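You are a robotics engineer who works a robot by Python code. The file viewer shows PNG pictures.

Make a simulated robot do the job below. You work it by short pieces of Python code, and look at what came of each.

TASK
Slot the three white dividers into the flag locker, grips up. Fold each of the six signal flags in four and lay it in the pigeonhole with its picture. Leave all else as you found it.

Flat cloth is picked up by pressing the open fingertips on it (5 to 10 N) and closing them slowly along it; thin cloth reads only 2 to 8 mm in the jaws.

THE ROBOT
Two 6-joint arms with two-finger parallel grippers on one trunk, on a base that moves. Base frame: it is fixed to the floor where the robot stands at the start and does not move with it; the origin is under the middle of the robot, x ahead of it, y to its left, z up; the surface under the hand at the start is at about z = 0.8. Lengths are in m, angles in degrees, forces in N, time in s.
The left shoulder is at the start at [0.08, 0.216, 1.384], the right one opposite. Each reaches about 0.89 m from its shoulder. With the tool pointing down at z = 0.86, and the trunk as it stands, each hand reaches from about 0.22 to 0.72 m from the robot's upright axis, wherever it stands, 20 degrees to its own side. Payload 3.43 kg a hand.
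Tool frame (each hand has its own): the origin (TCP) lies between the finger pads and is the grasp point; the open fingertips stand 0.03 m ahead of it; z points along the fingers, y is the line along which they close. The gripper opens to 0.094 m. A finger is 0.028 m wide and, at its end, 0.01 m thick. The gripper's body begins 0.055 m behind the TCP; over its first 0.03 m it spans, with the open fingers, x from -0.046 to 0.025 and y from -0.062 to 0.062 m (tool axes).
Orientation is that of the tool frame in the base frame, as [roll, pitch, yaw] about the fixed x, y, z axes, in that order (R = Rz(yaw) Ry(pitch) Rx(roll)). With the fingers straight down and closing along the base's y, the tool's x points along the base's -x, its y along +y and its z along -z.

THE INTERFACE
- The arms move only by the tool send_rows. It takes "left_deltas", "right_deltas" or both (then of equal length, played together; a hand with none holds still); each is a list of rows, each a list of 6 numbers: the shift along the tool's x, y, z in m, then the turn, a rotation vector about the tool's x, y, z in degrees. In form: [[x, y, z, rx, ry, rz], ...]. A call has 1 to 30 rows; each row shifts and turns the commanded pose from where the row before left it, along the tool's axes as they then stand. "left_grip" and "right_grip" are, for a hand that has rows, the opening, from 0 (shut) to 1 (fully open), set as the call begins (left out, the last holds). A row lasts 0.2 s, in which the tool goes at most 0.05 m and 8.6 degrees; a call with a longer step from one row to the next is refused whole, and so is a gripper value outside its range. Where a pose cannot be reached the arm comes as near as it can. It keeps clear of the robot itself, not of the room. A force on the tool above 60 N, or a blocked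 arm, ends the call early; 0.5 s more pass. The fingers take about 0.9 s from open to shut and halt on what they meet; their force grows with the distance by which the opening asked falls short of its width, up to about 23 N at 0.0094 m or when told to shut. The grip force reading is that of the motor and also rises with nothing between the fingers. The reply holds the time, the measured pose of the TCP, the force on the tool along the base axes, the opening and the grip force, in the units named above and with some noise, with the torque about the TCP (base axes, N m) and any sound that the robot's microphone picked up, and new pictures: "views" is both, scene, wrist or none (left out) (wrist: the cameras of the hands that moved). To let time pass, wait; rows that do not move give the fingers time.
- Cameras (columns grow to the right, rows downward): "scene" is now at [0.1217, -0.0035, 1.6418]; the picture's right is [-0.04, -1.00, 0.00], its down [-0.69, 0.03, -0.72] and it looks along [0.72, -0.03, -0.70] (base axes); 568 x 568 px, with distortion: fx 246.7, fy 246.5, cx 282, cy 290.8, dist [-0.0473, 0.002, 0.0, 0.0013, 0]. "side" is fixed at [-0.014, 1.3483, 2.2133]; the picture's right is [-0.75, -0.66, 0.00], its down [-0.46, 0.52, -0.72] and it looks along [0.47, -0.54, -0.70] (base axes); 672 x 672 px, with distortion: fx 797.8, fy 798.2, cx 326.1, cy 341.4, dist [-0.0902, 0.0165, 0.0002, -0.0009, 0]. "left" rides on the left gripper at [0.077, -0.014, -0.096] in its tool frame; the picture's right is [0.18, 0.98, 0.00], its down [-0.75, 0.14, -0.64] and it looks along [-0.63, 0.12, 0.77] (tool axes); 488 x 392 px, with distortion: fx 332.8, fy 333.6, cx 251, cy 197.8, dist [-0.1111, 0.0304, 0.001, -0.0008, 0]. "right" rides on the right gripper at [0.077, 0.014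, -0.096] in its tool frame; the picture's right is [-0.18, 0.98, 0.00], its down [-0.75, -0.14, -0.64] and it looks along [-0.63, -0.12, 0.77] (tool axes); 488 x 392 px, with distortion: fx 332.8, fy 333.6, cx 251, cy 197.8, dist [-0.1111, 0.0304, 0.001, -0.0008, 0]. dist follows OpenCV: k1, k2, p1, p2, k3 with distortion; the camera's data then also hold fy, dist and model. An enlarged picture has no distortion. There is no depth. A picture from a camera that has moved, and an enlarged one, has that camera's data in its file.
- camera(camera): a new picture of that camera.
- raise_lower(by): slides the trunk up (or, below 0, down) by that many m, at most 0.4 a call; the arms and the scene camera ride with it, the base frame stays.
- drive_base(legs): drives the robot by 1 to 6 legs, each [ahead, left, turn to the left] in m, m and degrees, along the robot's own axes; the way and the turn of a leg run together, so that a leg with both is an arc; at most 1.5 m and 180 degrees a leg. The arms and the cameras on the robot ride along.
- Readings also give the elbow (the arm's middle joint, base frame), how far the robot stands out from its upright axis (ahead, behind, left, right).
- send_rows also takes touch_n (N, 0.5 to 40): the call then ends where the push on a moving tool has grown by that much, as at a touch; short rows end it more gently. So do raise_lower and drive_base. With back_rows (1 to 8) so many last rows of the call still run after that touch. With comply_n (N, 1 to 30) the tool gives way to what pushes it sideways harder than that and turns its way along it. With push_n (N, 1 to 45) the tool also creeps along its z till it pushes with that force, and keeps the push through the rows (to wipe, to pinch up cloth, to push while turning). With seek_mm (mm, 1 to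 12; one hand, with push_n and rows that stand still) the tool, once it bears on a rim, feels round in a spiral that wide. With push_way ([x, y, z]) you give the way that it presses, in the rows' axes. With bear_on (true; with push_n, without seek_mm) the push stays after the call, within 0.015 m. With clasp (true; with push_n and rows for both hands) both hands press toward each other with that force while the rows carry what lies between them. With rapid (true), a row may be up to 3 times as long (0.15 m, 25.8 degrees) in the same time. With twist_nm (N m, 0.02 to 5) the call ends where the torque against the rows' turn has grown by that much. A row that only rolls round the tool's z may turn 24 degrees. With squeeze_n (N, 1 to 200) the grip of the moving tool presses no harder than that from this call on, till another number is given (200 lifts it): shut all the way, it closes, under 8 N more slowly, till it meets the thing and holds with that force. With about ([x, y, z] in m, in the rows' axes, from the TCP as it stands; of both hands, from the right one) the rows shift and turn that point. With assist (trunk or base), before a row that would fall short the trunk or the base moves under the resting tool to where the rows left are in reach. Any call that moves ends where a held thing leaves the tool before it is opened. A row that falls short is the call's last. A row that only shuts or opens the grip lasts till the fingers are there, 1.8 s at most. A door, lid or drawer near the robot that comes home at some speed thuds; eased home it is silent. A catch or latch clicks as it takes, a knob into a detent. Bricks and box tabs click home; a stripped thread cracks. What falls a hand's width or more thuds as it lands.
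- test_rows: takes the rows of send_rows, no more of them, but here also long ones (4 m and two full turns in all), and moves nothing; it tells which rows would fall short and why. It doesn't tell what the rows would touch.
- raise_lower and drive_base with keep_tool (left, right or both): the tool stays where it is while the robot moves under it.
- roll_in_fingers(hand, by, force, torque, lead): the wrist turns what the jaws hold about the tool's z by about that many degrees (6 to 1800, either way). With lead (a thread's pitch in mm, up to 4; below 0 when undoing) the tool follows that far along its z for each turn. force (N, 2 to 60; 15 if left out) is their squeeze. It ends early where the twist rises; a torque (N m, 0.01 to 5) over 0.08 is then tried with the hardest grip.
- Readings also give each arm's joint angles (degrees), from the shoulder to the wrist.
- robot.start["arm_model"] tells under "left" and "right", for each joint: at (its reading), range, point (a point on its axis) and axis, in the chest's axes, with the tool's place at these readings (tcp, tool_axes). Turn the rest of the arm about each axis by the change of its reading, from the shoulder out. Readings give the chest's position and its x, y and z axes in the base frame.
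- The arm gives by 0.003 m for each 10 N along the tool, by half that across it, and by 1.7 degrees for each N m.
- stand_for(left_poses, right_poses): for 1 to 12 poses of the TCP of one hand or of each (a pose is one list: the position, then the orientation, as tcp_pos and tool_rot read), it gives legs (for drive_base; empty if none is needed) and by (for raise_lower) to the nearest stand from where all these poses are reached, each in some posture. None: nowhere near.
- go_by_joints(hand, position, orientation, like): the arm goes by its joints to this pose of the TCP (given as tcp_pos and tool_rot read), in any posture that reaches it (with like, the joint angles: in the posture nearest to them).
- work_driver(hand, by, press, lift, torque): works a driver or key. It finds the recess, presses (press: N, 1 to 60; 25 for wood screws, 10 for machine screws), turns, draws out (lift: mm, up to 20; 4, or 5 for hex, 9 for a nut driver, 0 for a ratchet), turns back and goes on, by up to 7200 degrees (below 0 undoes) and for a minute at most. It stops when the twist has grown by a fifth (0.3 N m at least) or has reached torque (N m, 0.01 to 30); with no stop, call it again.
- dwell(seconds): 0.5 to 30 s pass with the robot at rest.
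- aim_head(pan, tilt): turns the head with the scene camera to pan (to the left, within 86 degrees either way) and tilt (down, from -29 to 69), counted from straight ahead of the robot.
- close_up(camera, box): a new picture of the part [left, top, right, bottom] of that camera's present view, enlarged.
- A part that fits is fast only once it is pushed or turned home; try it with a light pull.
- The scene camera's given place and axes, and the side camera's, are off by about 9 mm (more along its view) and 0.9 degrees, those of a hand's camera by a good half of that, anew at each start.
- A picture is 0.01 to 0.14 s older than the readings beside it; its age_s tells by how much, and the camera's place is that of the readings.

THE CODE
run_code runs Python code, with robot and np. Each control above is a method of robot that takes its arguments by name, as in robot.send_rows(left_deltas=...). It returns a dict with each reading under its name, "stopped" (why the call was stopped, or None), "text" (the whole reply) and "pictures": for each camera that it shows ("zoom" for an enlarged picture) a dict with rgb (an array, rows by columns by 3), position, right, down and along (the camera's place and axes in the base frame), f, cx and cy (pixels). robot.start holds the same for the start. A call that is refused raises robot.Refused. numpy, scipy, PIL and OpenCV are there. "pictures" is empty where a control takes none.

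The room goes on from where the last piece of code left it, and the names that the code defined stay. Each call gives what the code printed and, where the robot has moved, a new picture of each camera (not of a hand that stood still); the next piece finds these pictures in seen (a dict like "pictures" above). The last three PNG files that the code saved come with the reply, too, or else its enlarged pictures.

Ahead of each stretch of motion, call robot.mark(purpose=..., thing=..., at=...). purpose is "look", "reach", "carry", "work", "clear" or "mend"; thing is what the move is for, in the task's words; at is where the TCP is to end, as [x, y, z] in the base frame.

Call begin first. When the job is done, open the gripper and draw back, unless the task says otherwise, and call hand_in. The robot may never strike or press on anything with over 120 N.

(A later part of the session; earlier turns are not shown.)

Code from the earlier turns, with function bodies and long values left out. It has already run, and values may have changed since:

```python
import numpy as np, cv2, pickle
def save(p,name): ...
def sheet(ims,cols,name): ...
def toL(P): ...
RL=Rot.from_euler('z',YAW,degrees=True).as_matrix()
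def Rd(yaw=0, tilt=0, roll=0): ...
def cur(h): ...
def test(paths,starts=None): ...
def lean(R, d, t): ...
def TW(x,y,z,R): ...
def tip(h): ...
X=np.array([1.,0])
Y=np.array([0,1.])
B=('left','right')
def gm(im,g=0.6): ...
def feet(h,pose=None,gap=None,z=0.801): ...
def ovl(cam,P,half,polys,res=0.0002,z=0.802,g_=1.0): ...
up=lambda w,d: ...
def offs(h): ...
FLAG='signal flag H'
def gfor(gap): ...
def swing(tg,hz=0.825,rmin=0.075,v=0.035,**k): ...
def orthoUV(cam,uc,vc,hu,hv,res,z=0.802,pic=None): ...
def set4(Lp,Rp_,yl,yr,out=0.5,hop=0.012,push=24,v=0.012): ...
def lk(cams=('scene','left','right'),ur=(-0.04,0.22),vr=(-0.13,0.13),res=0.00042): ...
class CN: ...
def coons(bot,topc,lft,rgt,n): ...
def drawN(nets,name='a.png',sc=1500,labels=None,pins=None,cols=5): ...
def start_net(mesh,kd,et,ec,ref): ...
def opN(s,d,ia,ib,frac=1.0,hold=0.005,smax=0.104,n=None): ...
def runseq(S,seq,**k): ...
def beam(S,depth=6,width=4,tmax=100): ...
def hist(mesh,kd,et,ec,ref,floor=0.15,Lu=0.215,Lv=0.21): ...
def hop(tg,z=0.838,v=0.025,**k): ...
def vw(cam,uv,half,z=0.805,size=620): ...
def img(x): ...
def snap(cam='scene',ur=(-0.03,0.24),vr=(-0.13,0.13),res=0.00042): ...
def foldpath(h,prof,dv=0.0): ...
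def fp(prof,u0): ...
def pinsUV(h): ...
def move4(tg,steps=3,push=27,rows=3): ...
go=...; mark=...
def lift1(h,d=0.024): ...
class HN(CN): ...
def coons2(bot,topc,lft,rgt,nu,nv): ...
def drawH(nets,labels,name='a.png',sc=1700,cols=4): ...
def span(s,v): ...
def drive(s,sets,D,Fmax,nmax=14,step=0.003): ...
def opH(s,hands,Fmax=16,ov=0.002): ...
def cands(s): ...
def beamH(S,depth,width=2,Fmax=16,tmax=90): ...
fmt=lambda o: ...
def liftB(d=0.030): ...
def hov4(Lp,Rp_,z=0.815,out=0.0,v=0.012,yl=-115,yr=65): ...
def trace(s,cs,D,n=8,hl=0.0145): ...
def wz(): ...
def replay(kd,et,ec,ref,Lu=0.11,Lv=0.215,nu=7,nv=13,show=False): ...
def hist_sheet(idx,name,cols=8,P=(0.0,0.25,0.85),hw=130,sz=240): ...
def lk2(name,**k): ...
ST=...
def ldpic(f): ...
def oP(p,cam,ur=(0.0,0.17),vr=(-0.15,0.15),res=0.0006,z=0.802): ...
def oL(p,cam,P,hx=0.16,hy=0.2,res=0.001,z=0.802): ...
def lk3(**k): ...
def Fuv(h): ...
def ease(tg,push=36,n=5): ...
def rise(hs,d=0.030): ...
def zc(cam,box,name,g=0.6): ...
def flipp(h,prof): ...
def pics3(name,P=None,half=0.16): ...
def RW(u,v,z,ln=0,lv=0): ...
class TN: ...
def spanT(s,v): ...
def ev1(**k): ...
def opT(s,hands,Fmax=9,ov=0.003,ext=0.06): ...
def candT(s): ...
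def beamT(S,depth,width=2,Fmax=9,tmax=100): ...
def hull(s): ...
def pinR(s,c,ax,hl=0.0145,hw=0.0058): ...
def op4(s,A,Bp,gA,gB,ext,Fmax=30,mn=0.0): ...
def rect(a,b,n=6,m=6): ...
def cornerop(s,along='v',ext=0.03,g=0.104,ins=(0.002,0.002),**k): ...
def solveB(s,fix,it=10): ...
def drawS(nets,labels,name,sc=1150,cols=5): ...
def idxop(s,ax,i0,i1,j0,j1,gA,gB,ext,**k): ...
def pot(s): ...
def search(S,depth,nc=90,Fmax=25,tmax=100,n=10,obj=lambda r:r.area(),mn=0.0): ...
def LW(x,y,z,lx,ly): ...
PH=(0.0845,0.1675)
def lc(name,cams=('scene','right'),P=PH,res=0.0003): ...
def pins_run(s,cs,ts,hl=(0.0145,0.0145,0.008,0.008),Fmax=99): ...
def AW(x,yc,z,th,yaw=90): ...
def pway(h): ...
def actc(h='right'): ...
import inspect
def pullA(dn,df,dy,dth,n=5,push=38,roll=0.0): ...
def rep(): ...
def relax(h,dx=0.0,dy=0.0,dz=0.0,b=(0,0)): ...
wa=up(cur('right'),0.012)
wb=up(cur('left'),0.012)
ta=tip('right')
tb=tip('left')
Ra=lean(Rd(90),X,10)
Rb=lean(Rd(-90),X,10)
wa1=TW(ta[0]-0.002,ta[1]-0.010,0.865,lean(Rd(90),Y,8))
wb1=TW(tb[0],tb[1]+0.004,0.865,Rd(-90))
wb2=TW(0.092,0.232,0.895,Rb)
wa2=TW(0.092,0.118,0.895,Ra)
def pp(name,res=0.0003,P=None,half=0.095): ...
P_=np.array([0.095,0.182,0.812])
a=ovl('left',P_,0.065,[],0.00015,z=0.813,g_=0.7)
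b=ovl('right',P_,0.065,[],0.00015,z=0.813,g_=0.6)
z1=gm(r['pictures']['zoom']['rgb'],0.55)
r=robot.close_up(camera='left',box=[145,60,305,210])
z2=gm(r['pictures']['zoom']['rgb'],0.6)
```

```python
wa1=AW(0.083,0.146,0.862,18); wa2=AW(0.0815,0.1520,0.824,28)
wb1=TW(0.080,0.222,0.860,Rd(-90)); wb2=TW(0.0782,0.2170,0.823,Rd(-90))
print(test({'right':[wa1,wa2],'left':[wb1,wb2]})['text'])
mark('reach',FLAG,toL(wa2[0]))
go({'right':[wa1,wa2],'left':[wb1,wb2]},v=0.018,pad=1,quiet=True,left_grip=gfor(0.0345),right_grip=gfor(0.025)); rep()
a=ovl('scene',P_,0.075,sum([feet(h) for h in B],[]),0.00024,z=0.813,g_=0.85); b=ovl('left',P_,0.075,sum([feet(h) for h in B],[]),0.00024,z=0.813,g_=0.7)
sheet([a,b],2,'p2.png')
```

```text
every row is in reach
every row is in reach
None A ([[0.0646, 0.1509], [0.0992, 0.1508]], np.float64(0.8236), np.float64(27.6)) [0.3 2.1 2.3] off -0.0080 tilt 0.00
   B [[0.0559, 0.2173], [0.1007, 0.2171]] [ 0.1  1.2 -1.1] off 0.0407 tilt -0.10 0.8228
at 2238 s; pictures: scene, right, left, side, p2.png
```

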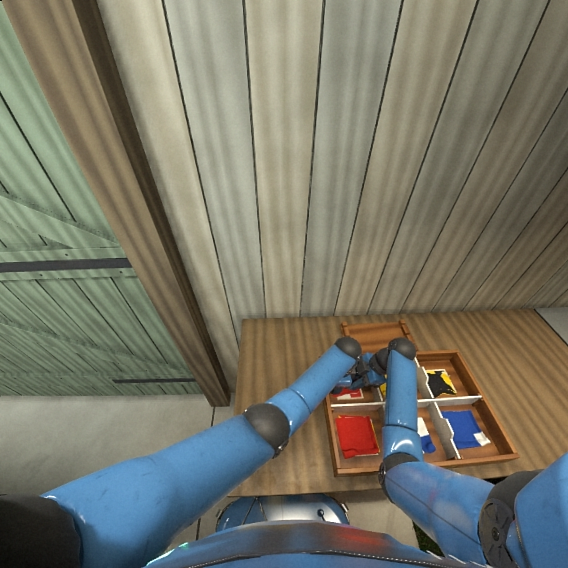

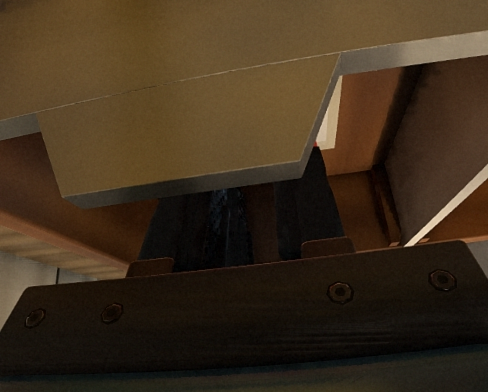

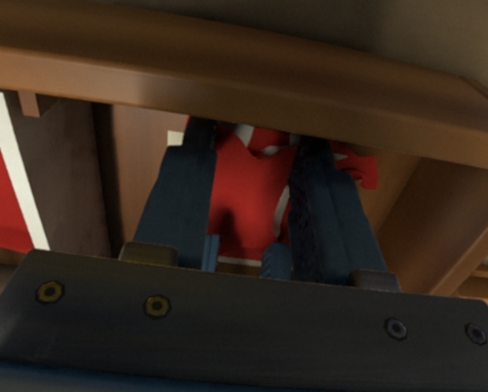

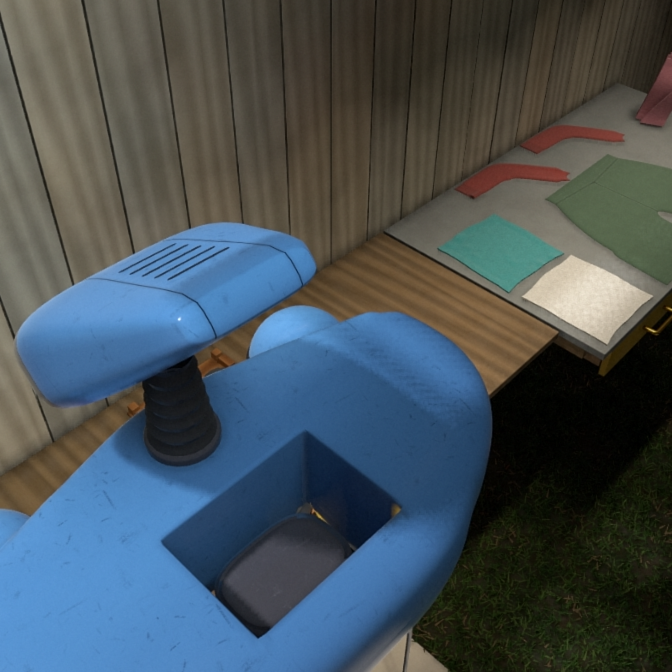

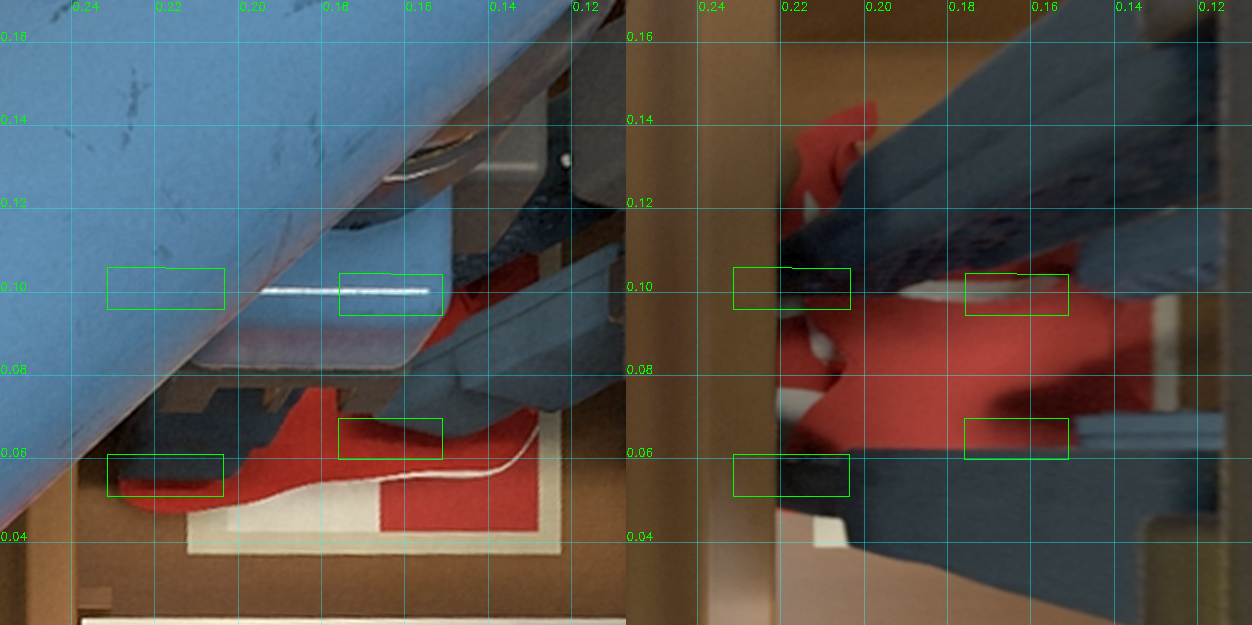

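```python
print('free moments',ST['right_moment'],ST['left_moment'])
wa=AW(0.0808,0.1535,0.8125,28); wb=TW(0.0778,0.2170,0.8125,Rd(-90))
mark('work',FLAG,toL(wa[0]))
go({'right':[wa],'left':[wb]},n=4,pad=1,quiet=True); rep()
def pressto(N,hs=('right','left'),roll={},n=4,k=0.00045):
    w={}
    for h in hs:
        p,R=cur(h); dz=-float(np.clip((N-Fuv(h)[2])*k,-0.012,0.012)); Rn=lean(R,X,roll[h]) if roll.get(h) else R
        w[h]=[(p+0.03*R[:,2]-0.03*Rn[:,2]+np.array([0,0,dz]),Rn)]
    go(w,n=n,pad=2,quiet=True); rep()
pressto(24,roll={'right':-0.3,'left':-0.3},k=0.0005)
```

```text
free moments [-0.45, 0.0, -0.06] [-0.15, 0.06, 0.04]
None A ([[0.064, 0.1537], [0.0986, 0.1537]], np.float64(0.8121), np.float64(28.1)) [ 0.6 -0.4  2.6] off 0.0155 tilt 0.00
   B [[0.0556, 0.216], [0.1004, 0.2162]] [ 1.3  1.7 -0.7] off 0.0447 tilt -0.10 0.8128
None A ([[0.0634, 0.1536], [0.0978, 0.1535]], np.float64(0.8104), np.float64(28.1)) [ 2.3  0.5 20.1] off -0.0174 tilt 0.35
   B [[0.0554, 0.2157], [0.1002, 0.216]] [-1.   4.1 17.6] off -0.0092 tilt 0.10 0.8105
at 2240 s; pictures: scene, right, left, side
```

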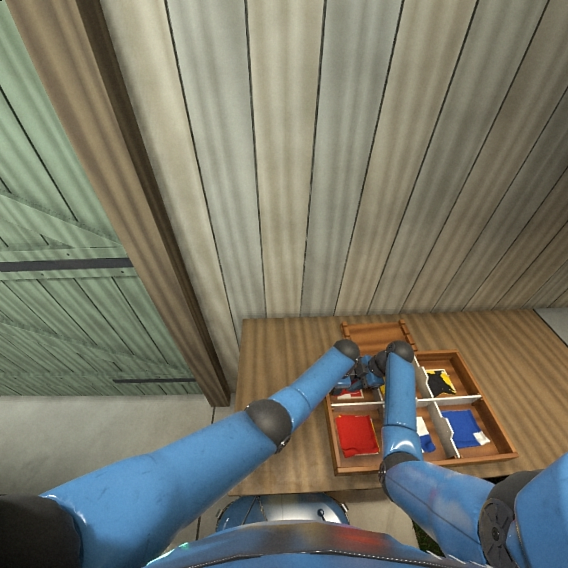

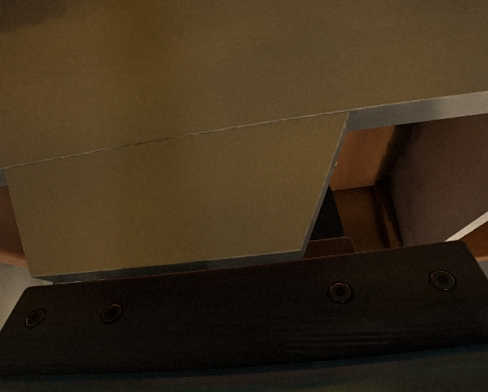

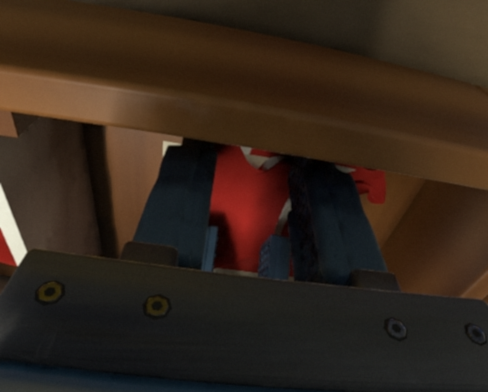

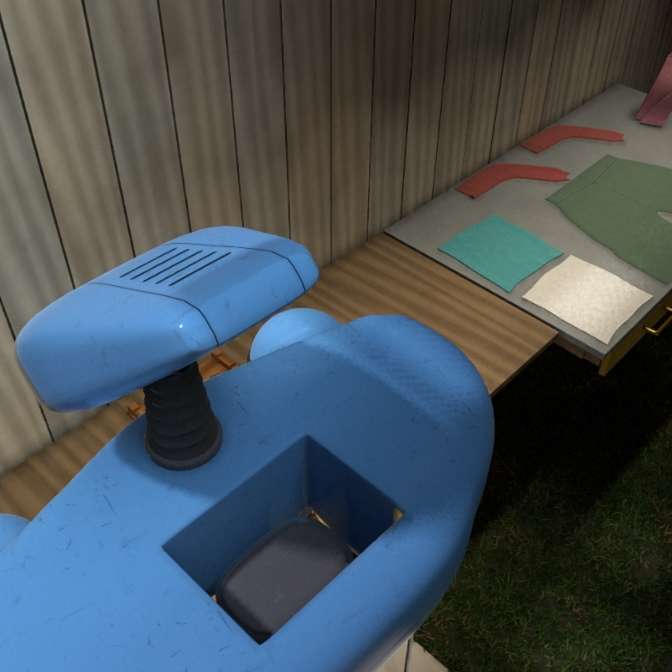

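```python
pressto(40,roll={'right':-1.0,'left':-0.7},k=0.0005)
print(ST['right_moment'],ST['left_moment'],ST['chest axes'])
```

```text
None A ([[0.0634, 0.1535], [0.0978, 0.1536]], np.float64(0.8102), np.float64(28.1)) [ 0.7 -0.1 37.8] off -0.0068 tilt 0.00
   B [[0.0557, 0.2151], [0.1005, 0.2154]] [-3.8 11.8 41.1] off -0.0011 tilt -0.00 0.8104
[-0.02, 0.24, -0.06] [-0.33, 0.2, 0.08] [[0.9987, -0.0513, 0.0072], [0.0513, 0.9987, -0.0044], [-0.007, 0.0047, 1.0]]
at 2245 s; pictures: scene, side
```

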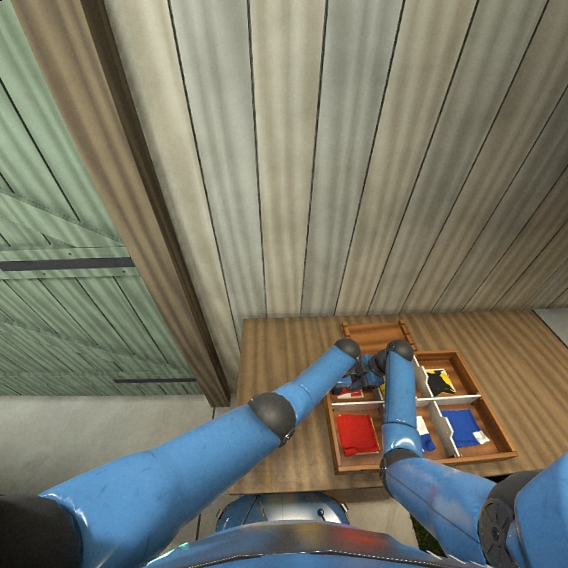

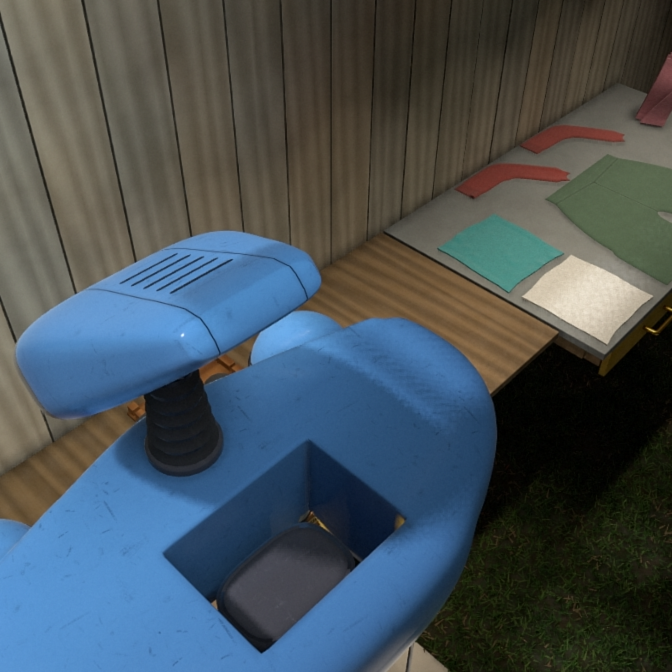

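```python
def stepAB(dgA,dgB,dyA,dyB,dth,N=39,n=3,dxA=0,dxB=0,offt=(-0.004,-0.002),gain=0.5,dthB=0):
    w={};k={}
    for h,dg,dy,dx,dt,ot in (('right',dgA,dyA,dxA,dth,offt[0]),('left',dgB,dyB,dxB,dthB,offt[1])):
        p,R=cur(h); t=tip(h); xv=RL.T@R[:,0]; edge=0.014*(1 if xv[2]<0 else -1) if abs(xv[2])>0.04 else 0.0
        o,Fz,tl,s,e,F=offs(h); c=float(np.clip(-gain*1.7*Fz*(o-ot),-0.6,0.6)); c=-c
        Rn=lean(R,Y,dt) if dt else R
        if abs(c)>0.06: Rn=lean(Rn,X,c)
        cn=t+edge*xv+np.array([dx+0.4*F[0]/1900,dy,-float(np.clip((N-Fz)*0.0004,-0.003,0.003))])
        w[h]=[TW(*(cn-edge*(RL.T@Rn[:,0])),Rn)]
        if dg: k[h+'_grip']=gfor(ST[h+'_finger_gap']+dg+0.0004)
    mark('work',FLAG,toL(w['right'][0][0]))
    go(w,n=n,pad=2,quiet=True,**k); rep()
def zl(name,box=[150,120,400,290]):
    r=robot.close_up(camera='left',box=box); z=gm(r['pictures']['zoom']['rgb'],0.65)
    a=ovl('scene',PH,0.085,sum([feet(h) for h in B],[]),0.00028,z=0.812,g_=0.85); H_=a.shape[0]
    b=ovl('left',PH,0.085,[],0.00028,z=0.812,g_=0.7)
    save(np.hstack([a,b,cv2.resize(z,(int(H_*z.shape[1]/z.shape[0]),H_),interpolation=cv2.INTER_CUBIC)]),name)
stepAB(0.008,0.008,-0.010,0.007,-3)
zl('p3.png')
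```

```text
None A ([[0.0612, 0.1503], [0.1024, 0.1504]], np.float64(0.8102), np.float64(26.1)) [ 0.1 17.4 41.3] off -0.0007 tilt -0.18
   B [[0.0532, 0.2157], [0.104, 0.216]] [-1.9 -3.8 32.6] off 0.0074 tilt 0.00 0.8104
at 2246 s; pictures: scene, right, left, side, p3.png
```

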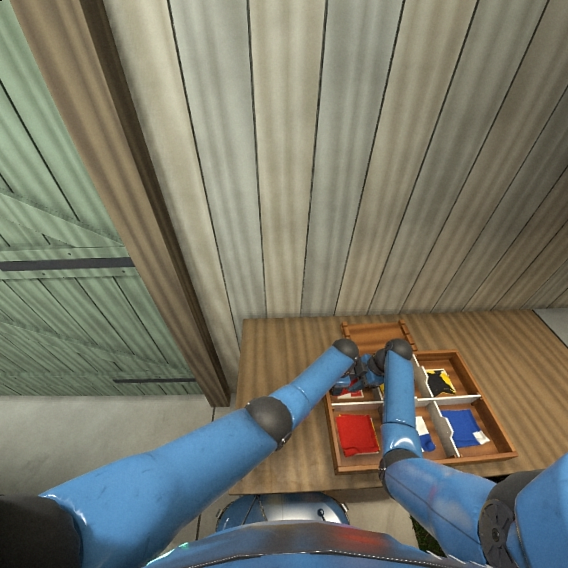

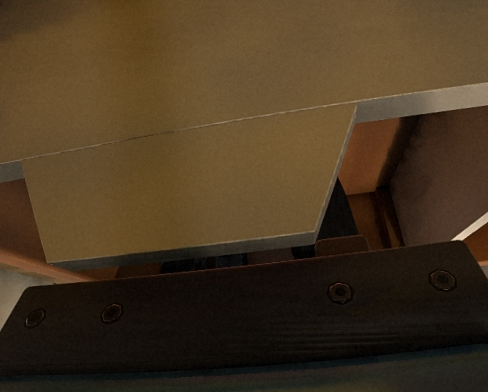

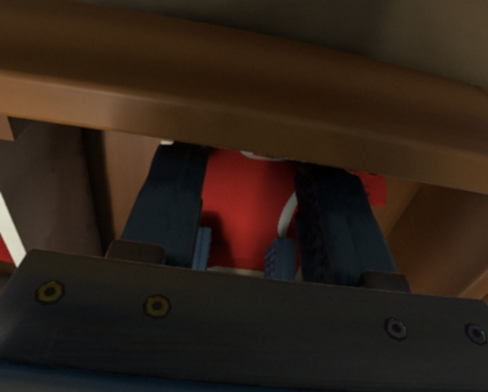

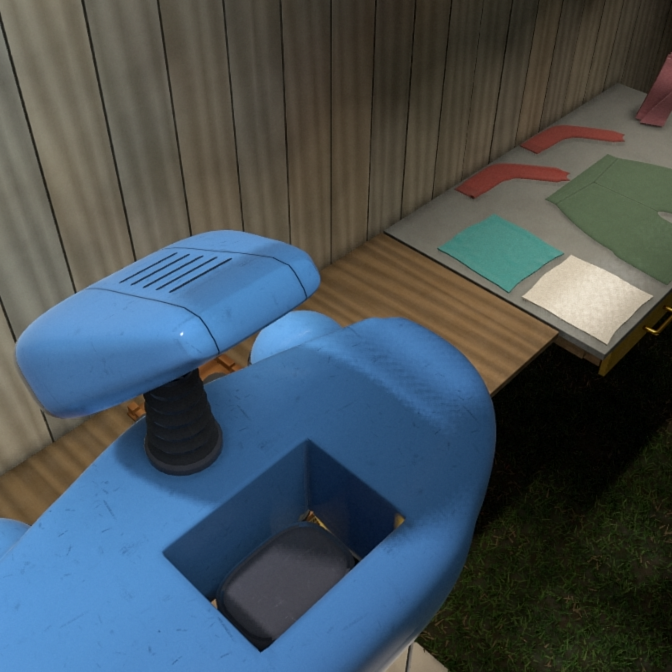

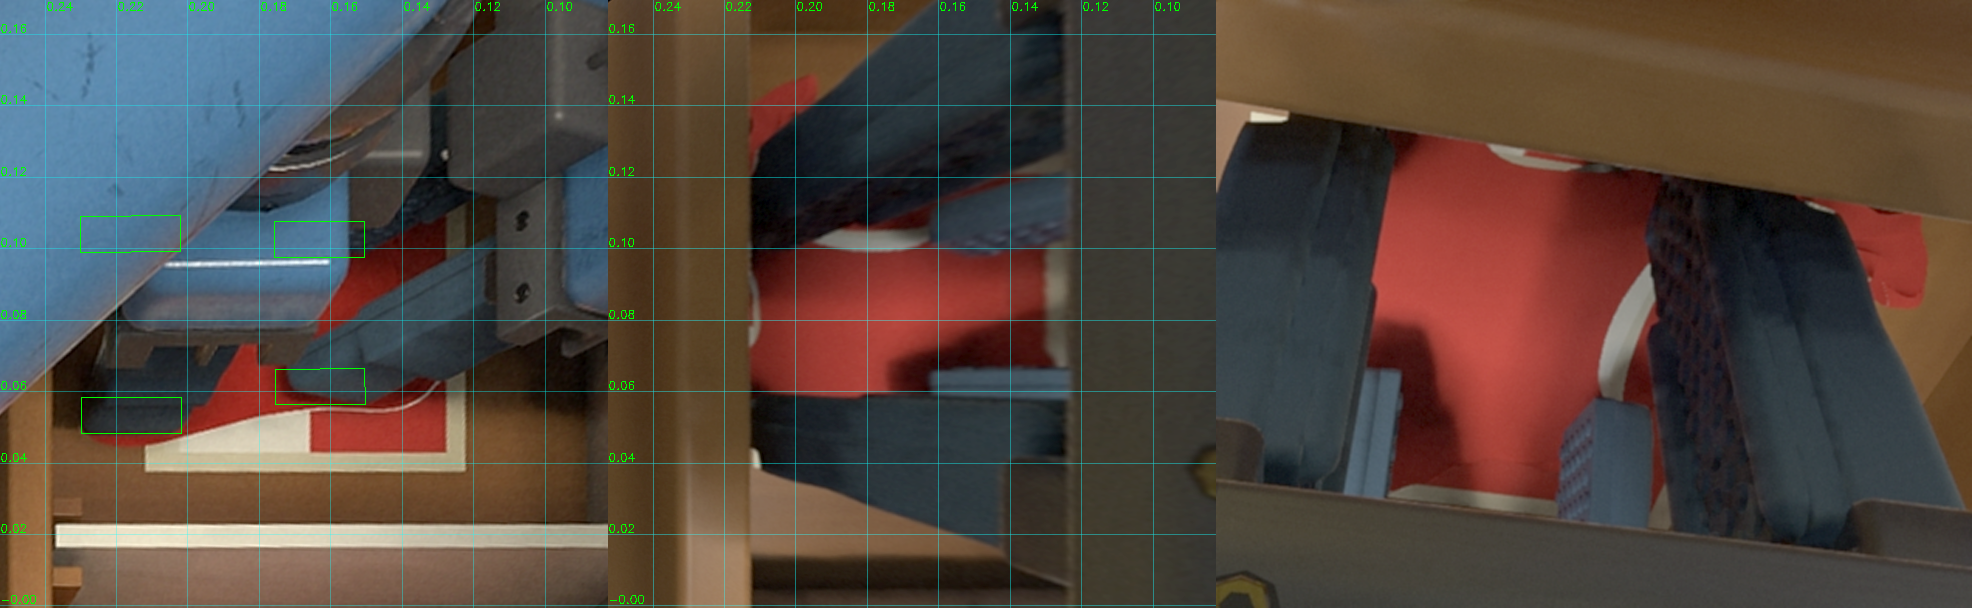

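```python
stepAB(0.012,0.012,-0.009,0.003,-4,offt=(-0.002,0.0))
zl('p3.png')
```

```text
None A ([[0.0557, 0.1421], [0.1073, 0.1424]], np.float64(0.8101), np.float64(22.3)) [-0.9 19.9 37.4] off 0.0031 tilt -0.00
   B [[0.0489, 0.217], [0.1087, 0.2173]] [ 0.5 -8.1 34.3] off -0.0025 tilt 0.10 0.8104
at 2247 s; pictures: scene, right, left, side, p3.png
```

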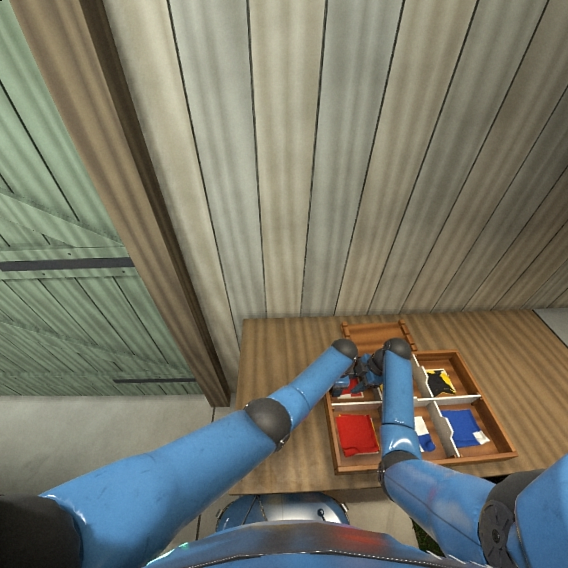

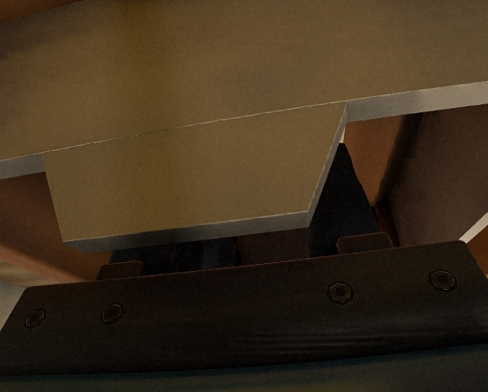

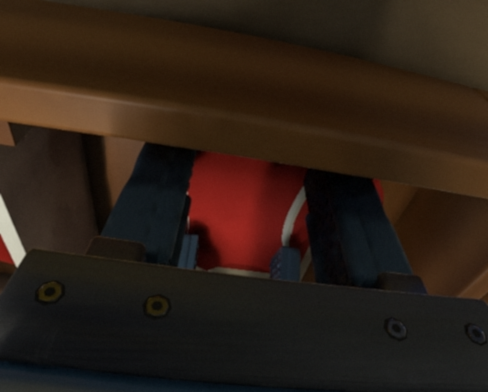

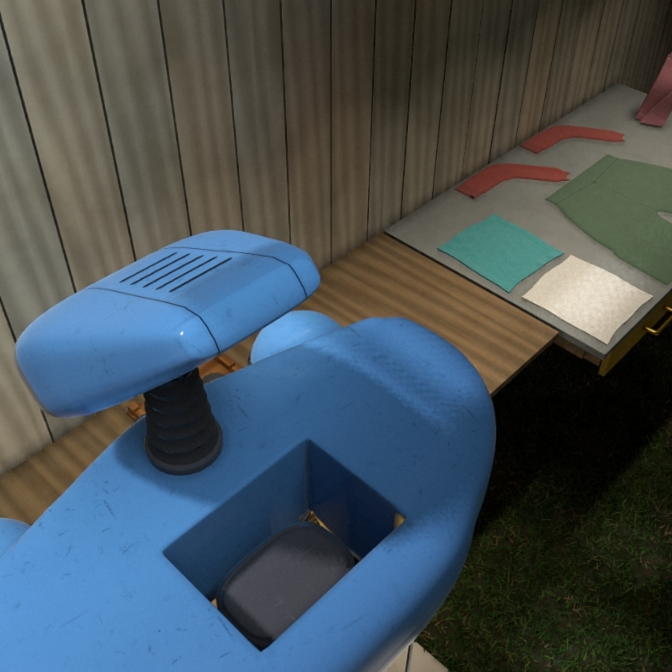

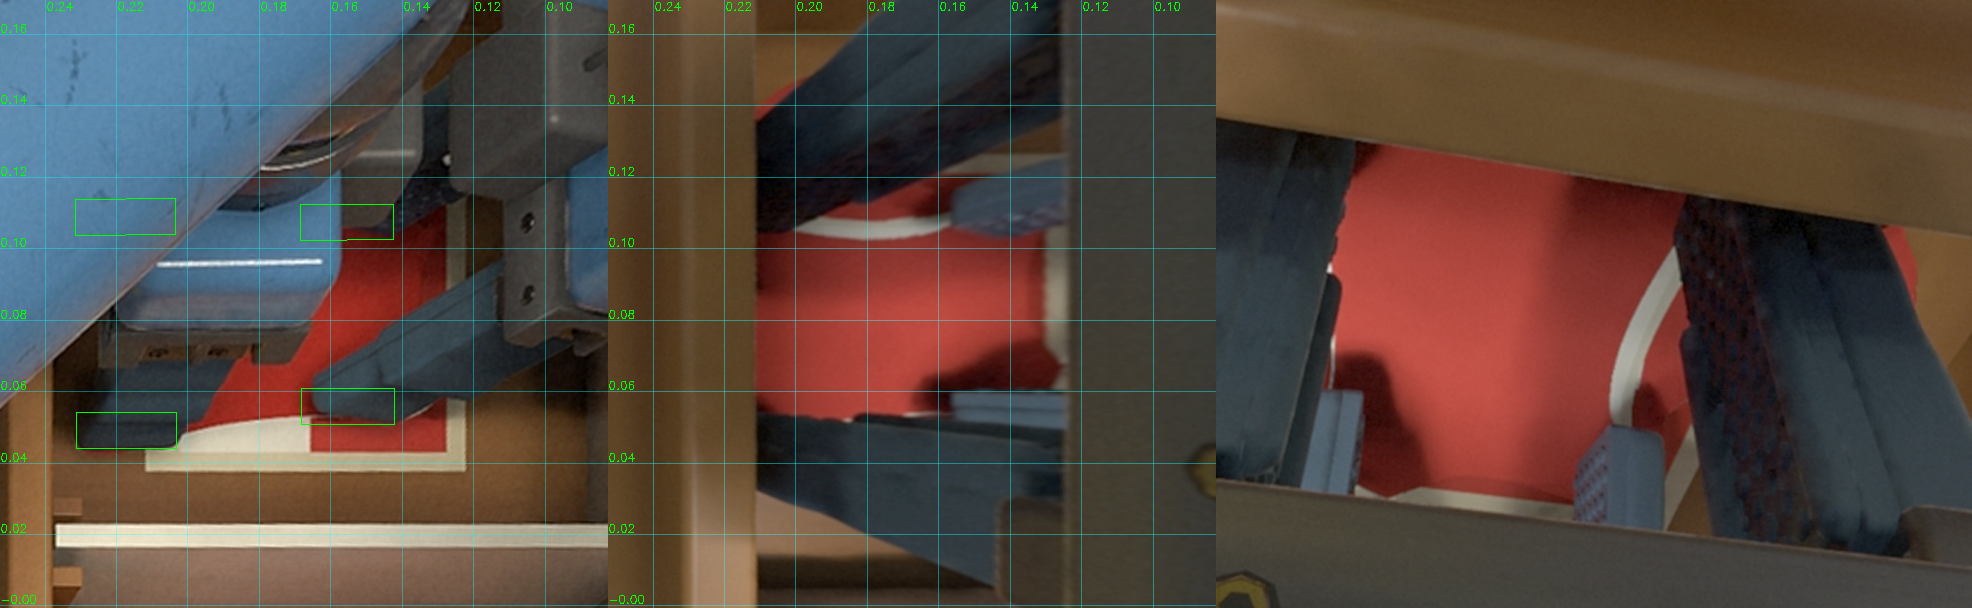

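```python
stepAB(0.015,0.016,-0.009,0.002,-4,N=41,offt=(-0.002,-0.001))
zl('p3.png')
```

```text
None A ([[0.0477, 0.1322], [0.1133, 0.1334]], np.float64(0.8094), np.float64(18.0)) [-4.  19.1 36.9] off 0.0142 tilt 1.14
   B [[0.0426, 0.2187], [0.1154, 0.219]] [ 3.3 -9.8 36.4] off -0.0093 tilt 0.10 0.8103
at 2248 s; pictures: scene, right, left, side, p3.png
```

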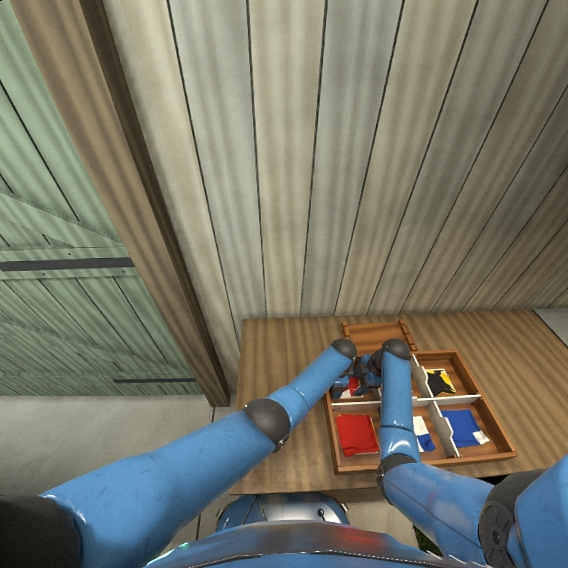

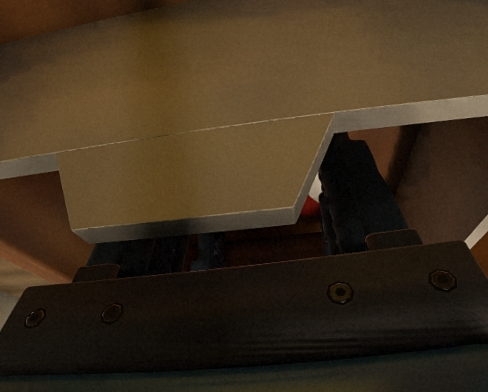

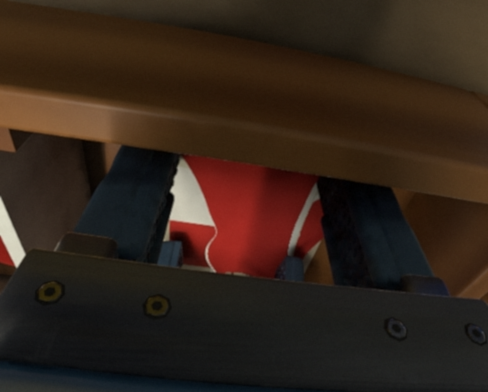

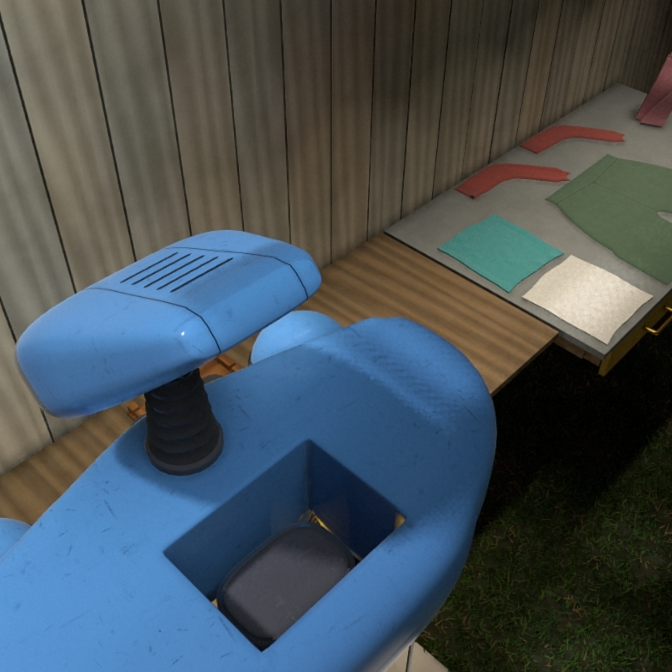

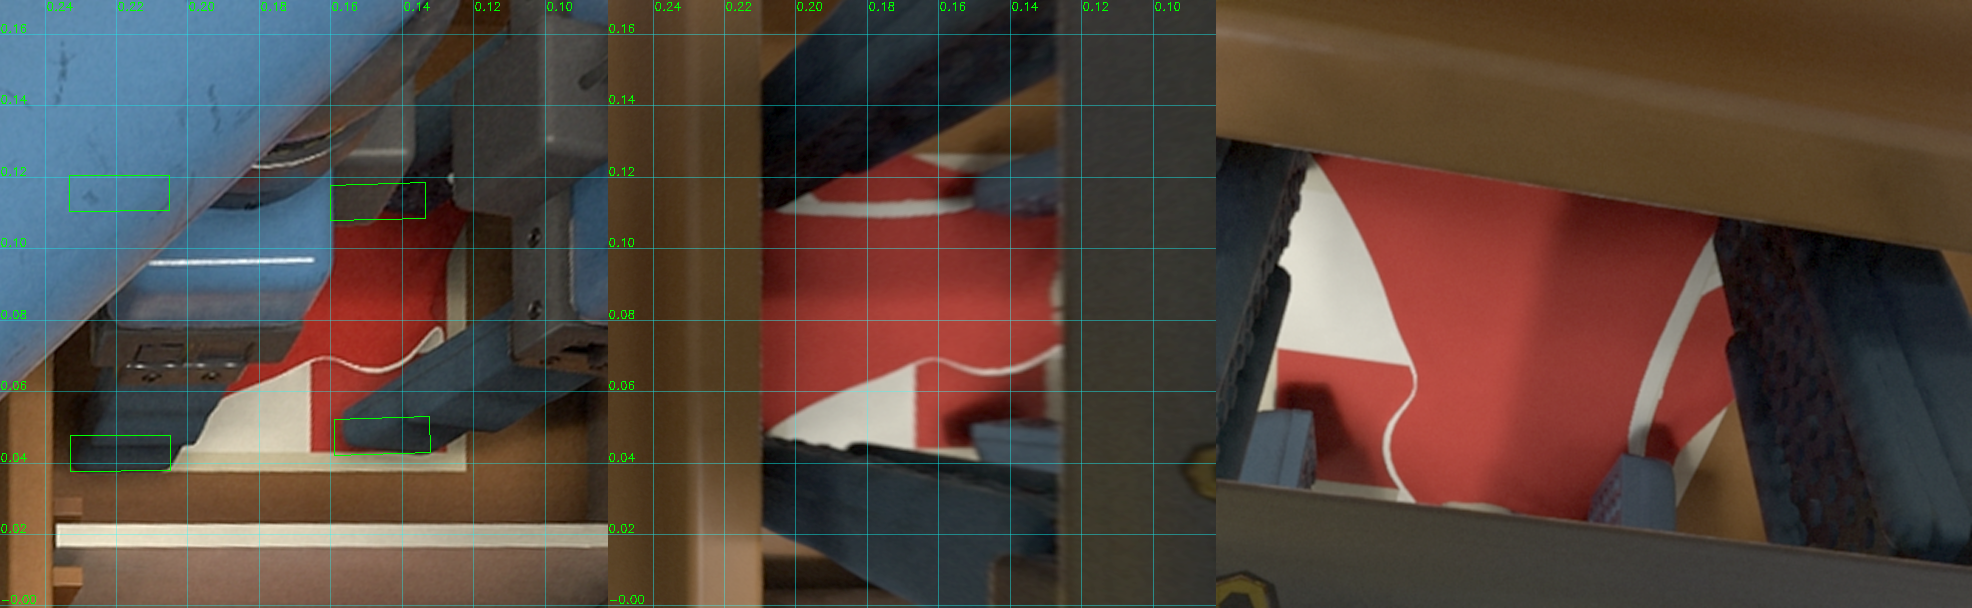

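```python
import sys
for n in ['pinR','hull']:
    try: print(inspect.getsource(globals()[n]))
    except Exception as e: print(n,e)
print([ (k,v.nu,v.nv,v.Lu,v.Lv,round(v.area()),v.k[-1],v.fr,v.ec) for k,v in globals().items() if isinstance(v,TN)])
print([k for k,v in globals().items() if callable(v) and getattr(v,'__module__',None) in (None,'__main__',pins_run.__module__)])
```

```text
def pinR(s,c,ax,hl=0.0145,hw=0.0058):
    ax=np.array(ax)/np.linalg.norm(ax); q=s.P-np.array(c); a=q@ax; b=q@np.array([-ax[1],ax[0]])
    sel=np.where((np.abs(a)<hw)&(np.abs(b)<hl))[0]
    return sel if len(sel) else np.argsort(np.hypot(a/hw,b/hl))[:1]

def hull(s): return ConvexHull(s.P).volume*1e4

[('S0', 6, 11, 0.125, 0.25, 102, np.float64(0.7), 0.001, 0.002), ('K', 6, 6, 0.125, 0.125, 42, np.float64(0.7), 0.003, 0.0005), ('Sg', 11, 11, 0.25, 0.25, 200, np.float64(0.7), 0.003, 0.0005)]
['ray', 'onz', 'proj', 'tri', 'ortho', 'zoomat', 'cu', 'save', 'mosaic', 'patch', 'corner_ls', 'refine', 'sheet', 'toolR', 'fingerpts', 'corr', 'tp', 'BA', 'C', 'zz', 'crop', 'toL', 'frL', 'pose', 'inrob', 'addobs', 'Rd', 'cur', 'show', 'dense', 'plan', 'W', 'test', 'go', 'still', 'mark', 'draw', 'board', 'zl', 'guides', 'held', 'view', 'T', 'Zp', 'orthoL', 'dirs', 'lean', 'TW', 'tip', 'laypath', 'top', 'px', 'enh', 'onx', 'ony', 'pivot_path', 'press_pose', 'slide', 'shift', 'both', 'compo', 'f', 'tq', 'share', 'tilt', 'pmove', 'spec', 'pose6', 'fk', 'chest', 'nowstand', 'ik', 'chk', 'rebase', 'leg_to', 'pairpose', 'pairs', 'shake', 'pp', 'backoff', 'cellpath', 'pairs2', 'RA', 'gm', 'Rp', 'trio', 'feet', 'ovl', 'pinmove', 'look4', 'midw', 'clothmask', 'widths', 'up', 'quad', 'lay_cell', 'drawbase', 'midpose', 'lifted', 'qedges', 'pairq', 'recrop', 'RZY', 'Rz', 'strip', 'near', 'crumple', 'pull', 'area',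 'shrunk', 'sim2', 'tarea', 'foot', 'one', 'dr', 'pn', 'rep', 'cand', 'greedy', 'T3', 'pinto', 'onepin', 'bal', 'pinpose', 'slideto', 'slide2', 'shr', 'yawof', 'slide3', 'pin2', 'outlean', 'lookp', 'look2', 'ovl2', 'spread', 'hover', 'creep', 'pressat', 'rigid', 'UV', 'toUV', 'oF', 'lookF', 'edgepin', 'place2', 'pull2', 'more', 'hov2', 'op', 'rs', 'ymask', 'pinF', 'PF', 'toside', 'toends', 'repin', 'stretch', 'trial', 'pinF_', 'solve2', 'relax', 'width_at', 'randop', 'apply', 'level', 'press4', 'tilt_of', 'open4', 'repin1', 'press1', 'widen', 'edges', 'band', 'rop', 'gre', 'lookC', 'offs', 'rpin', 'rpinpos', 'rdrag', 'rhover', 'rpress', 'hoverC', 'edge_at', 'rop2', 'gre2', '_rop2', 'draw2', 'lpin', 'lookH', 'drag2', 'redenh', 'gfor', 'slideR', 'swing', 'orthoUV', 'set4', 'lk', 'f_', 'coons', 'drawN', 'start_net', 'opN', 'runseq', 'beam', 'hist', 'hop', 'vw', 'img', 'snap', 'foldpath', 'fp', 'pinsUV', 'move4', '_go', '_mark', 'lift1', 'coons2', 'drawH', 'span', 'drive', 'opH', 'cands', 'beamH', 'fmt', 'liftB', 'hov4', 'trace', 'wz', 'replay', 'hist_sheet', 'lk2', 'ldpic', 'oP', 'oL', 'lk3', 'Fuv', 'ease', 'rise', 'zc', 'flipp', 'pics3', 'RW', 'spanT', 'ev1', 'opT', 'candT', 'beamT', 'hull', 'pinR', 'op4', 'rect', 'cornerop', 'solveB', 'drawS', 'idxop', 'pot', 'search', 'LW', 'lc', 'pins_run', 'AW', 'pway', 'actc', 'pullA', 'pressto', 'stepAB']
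at 2248 s; pictures: none, as the robot has not moved
```

```python
def quadnet(c,n=6):
    # c: near-crease, far-crease, far-free, near-free
    u,v=np.meshgrid(np.linspace(0,1,n),np.linspace(0,1,n),indexing='ij'); c=np.array(c)
    P=((1-u)*(1-v))[...,None]*c[0]+(u*(1-v))[...,None]*c[1]+(u*v)[...,None]*c[2]+((1-u)*v)[...,None]*c[3]
    return TN(P,kd=0.7,et=0.1,ec=0.0005,Lu=0.125,Lv=0.125,fr=0.003)
K1=quadnet([(0.058,0.131),(0.107,0.141),(0.112,0.218),(0.048,0.224)])
print(K1.area(),hull(K1))
s=K1.copy(); cs=[(0.0557,0.215),(0.1005,0.215),(0.0634,0.1535),(0.0978,0.1535)]
sets=[pinR(s,c,(1,0),hl=h) for c,h in zip(cs,(0.0145,0.0145,0.008,0.008))]; print([len(x) for x in sets]); last=cs
for t in [[(0.0532,0.2157),(0.104,0.216),(0.0612,0.1503),(0.1024,0.1504)],[(0.0489,0.217),(0.1087,0.217),(0.0557,0.142),(0.1073,0.142)],[(0.0426,0.2187),(0.1154,0.219),(0.0477,0.132),(0.1133,0.133)]]:
    F=s.pull([(p,np.subtract(b,a)) for p,a,b in zip(sets,last,t)],step=0.002); last=t; print(F.round(1).tolist(),round(s.area()),round(hull(s)))
s.relax(); print(round(s.area()),round(hull(s)))
def cpull(s,fixed,mov,dirs,Fmax,dmax=0.05,st=0.002):
    d=0
    while d<dmax:
        F=s.pull([(p,np.zeros(2)) for p in fixed]+[(p,np.array(q)/np.linalg.norm(q)*st) for p,q in zip(mov,dirs)],step=st); d+=st
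        f=np.linalg.norm(F[len(fixed):],axis=1).max()
        if f>Fmax: break
    return round(d,3),round(f,1),np.linalg.norm(F[:len(fixed)],axis=1).round(1).tolist()
I=K1.I; cn=[I[0,0],I[-1,0],I[-1,-1],I[0,-1]]
def near_(s,c,r=0.013):
    d=np.linalg.norm(s.P-np.array(c),axis=1); q=np.where(d<r)[0]; return q if len(q) else np.argsort(d)[:1]
def cpin(s,k,ins=0.012,r=0.013):
    c=s.P.mean(0); v=s.P[cn[k]]-c; return near_(s,s.P[cn[k]]-v/np.linalg.norm(v)*ins,r)
nets=[];lb=[]
for Fm in (3,4,6,8):
    s=K1.copy(); ps=[cpin(s,k) for k in range(4)]; s.pn=np.concatenate(ps)
    r=cpull(s,[],ps,[(-1,-.7),(1,-.7),(1,.7),(-1,.7)],Fm); s.relax(); nets.append(s); lb.append('4pin F%g d%.3f'%(Fm,r[0]))
for Fm in (4,6,8,12):
    s=K1.copy(); ps=[cpin(s,0),cpin(s,2)]
    r=cpull(s,[],ps,[(-1,-1),(1,1)],Fm,0.04); s.relax(); d1=np.linalg.norm(s.P[cn[0]]-s.P[cn[2]])
    c=(s.P[cn[0]]+s.P[cn[2]])/2; e=(s.P[cn[2]]-s.P[cn[0]])/d1
    fx=[pinR(s,c+sg*0.052*e,e) for sg in(-1,1)]; o=[]
    for k,dr_ in ((1,(1,-1)),(3,(-1,1))):
        p=cpin(s,k,0.008); p=np.setdiff1d(p,np.concatenate(fx)); o.append(cpull(s,fx,[p],[dr_],Fm)); s.solve(np.concatenate(fx),it=20)
    s.pn=np.concatenate(fx); s.relax(); nets.append(s); lb.append('diag F%g'%Fm); print(Fm,r,round(d1,3),o)
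drawS(nets,lb,'m1.png',sc=1800,cols=4)
```

```text
48.075 48.074999999999996
[2, 2, 1, 1]
[[-2.3, 1.6], [2.1, 1.3], [-1.3, -1.7], [1.5, -1.3]] 48 51
[[-3.7, 3.1], [3.4, 2.8], [-1.5, -3.3], [1.8, -2.7]] 47 56
[[-4.4, 4.8], [4.5, 5.1], [-4.0, -5.5], [3.9, -4.4]] 52 71
43 55
4 (0.01, np.float64(4.2), []) 0.108 [(0.022, np.float64(4.2), [0.9, 4.4]), (0.04, np.float64(4.2), [3.2, 2.9])]
6 (0.016, np.float64(6.1), []) 0.119 [(0.036, np.float64(6.0), [2.4, 6.0]), (0.05, np.float64(4.6), [3.9, 3.0])]
8 (0.026, np.float64(8.5), []) 0.136 [(0.028, np.float64(8.0), [6.9, 7.0]), (0.05, np.float64(5.9), [5.8, 4.3])]
12 (0.038, np.float64(12.4), []) 0.148 [(0.044, np.float64(12.7), [9.4, 9.4]), (0.05, np.float64(9.6), [8.6, 7.4])]
at 2248 s; pictures: m1.png
```

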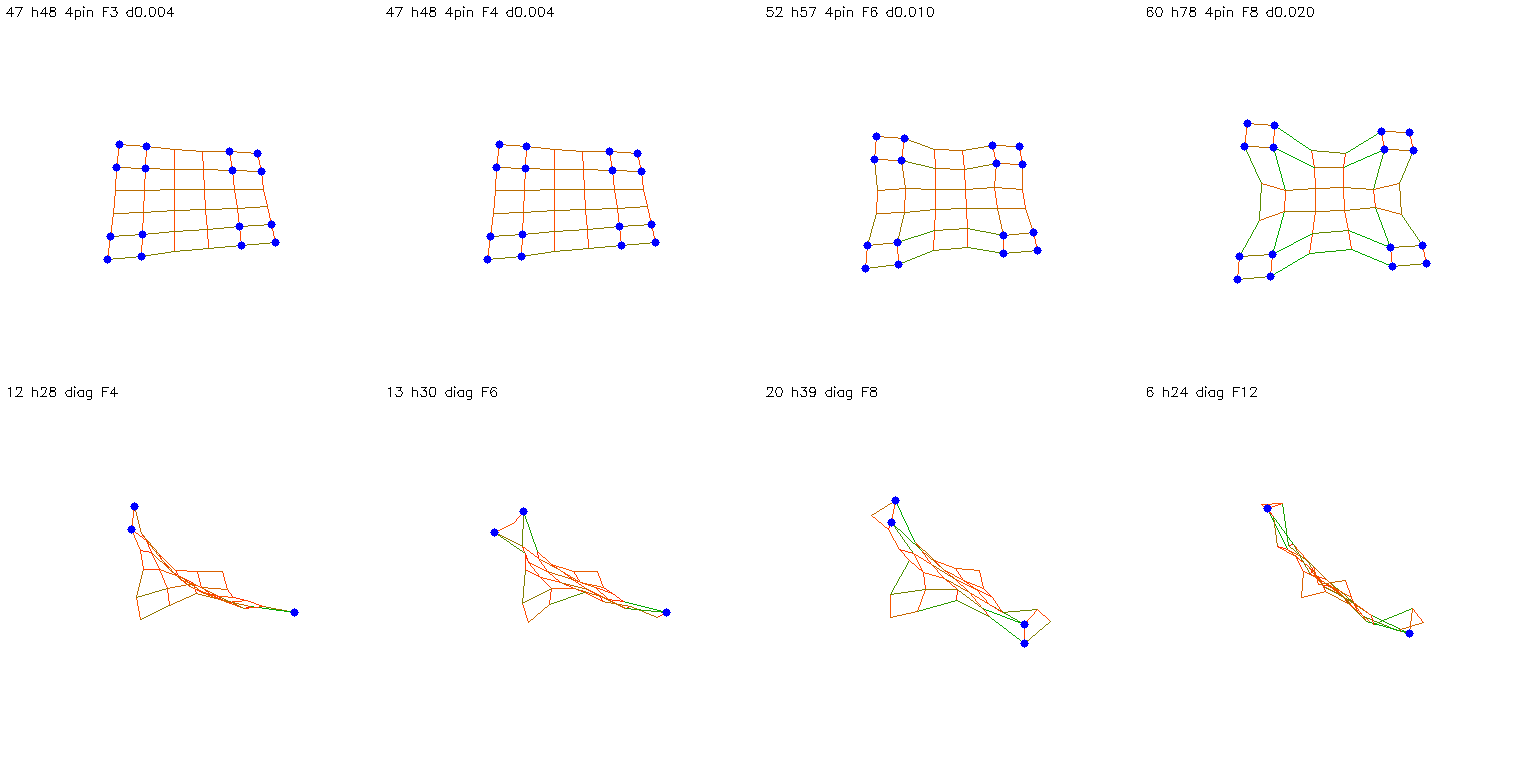

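```python
p,R=cur('right'); R1=lean(R,X,-0.3)
w1=(p+RL@np.array([-0.003,0.0125,0.005]),R); w2=(p+RL@np.array([-0.0035,0.0135,0.018]),R)
mark('mend',FLAG,toL(w2[0]))
go({'right':[w1]},n=5,pad=0,quiet=True); rep()
p,R=cur('right'); F=Fuv('right')
go({'right':[(p+RL@np.array([F[0]/1900*0.6,F[1]/1900*0.6,0.016]),R)]},n=9,pad=1,quiet=True); rep()
zl('p3.png')
```

```text
None A ([[0.0455, 0.1368], [0.1123, 0.1366]], np.float64(0.8096), np.float64(16.6)) [ 0.8 -3.5 22.9] off 0.0252 tilt 1.05
   B [[0.0428, 0.2186], [0.1158, 0.2189]] [-0.4 -2.8 43.4] off -0.0024 tilt 0.10 0.8102
None A ([[0.0463, 0.1371], [0.1131, 0.137]], np.float64(0.8124), np.float64(17.0)) [1.6 1.7 1.7] off -0.1114 tilt -0.86
   B [[0.0429, 0.2186], [0.1163, 0.2189]] [-4.3 -1.  46.7] off 0.0017 tilt 0.10 0.8102
at 2253 s; pictures: scene, right, side, p3.png
```

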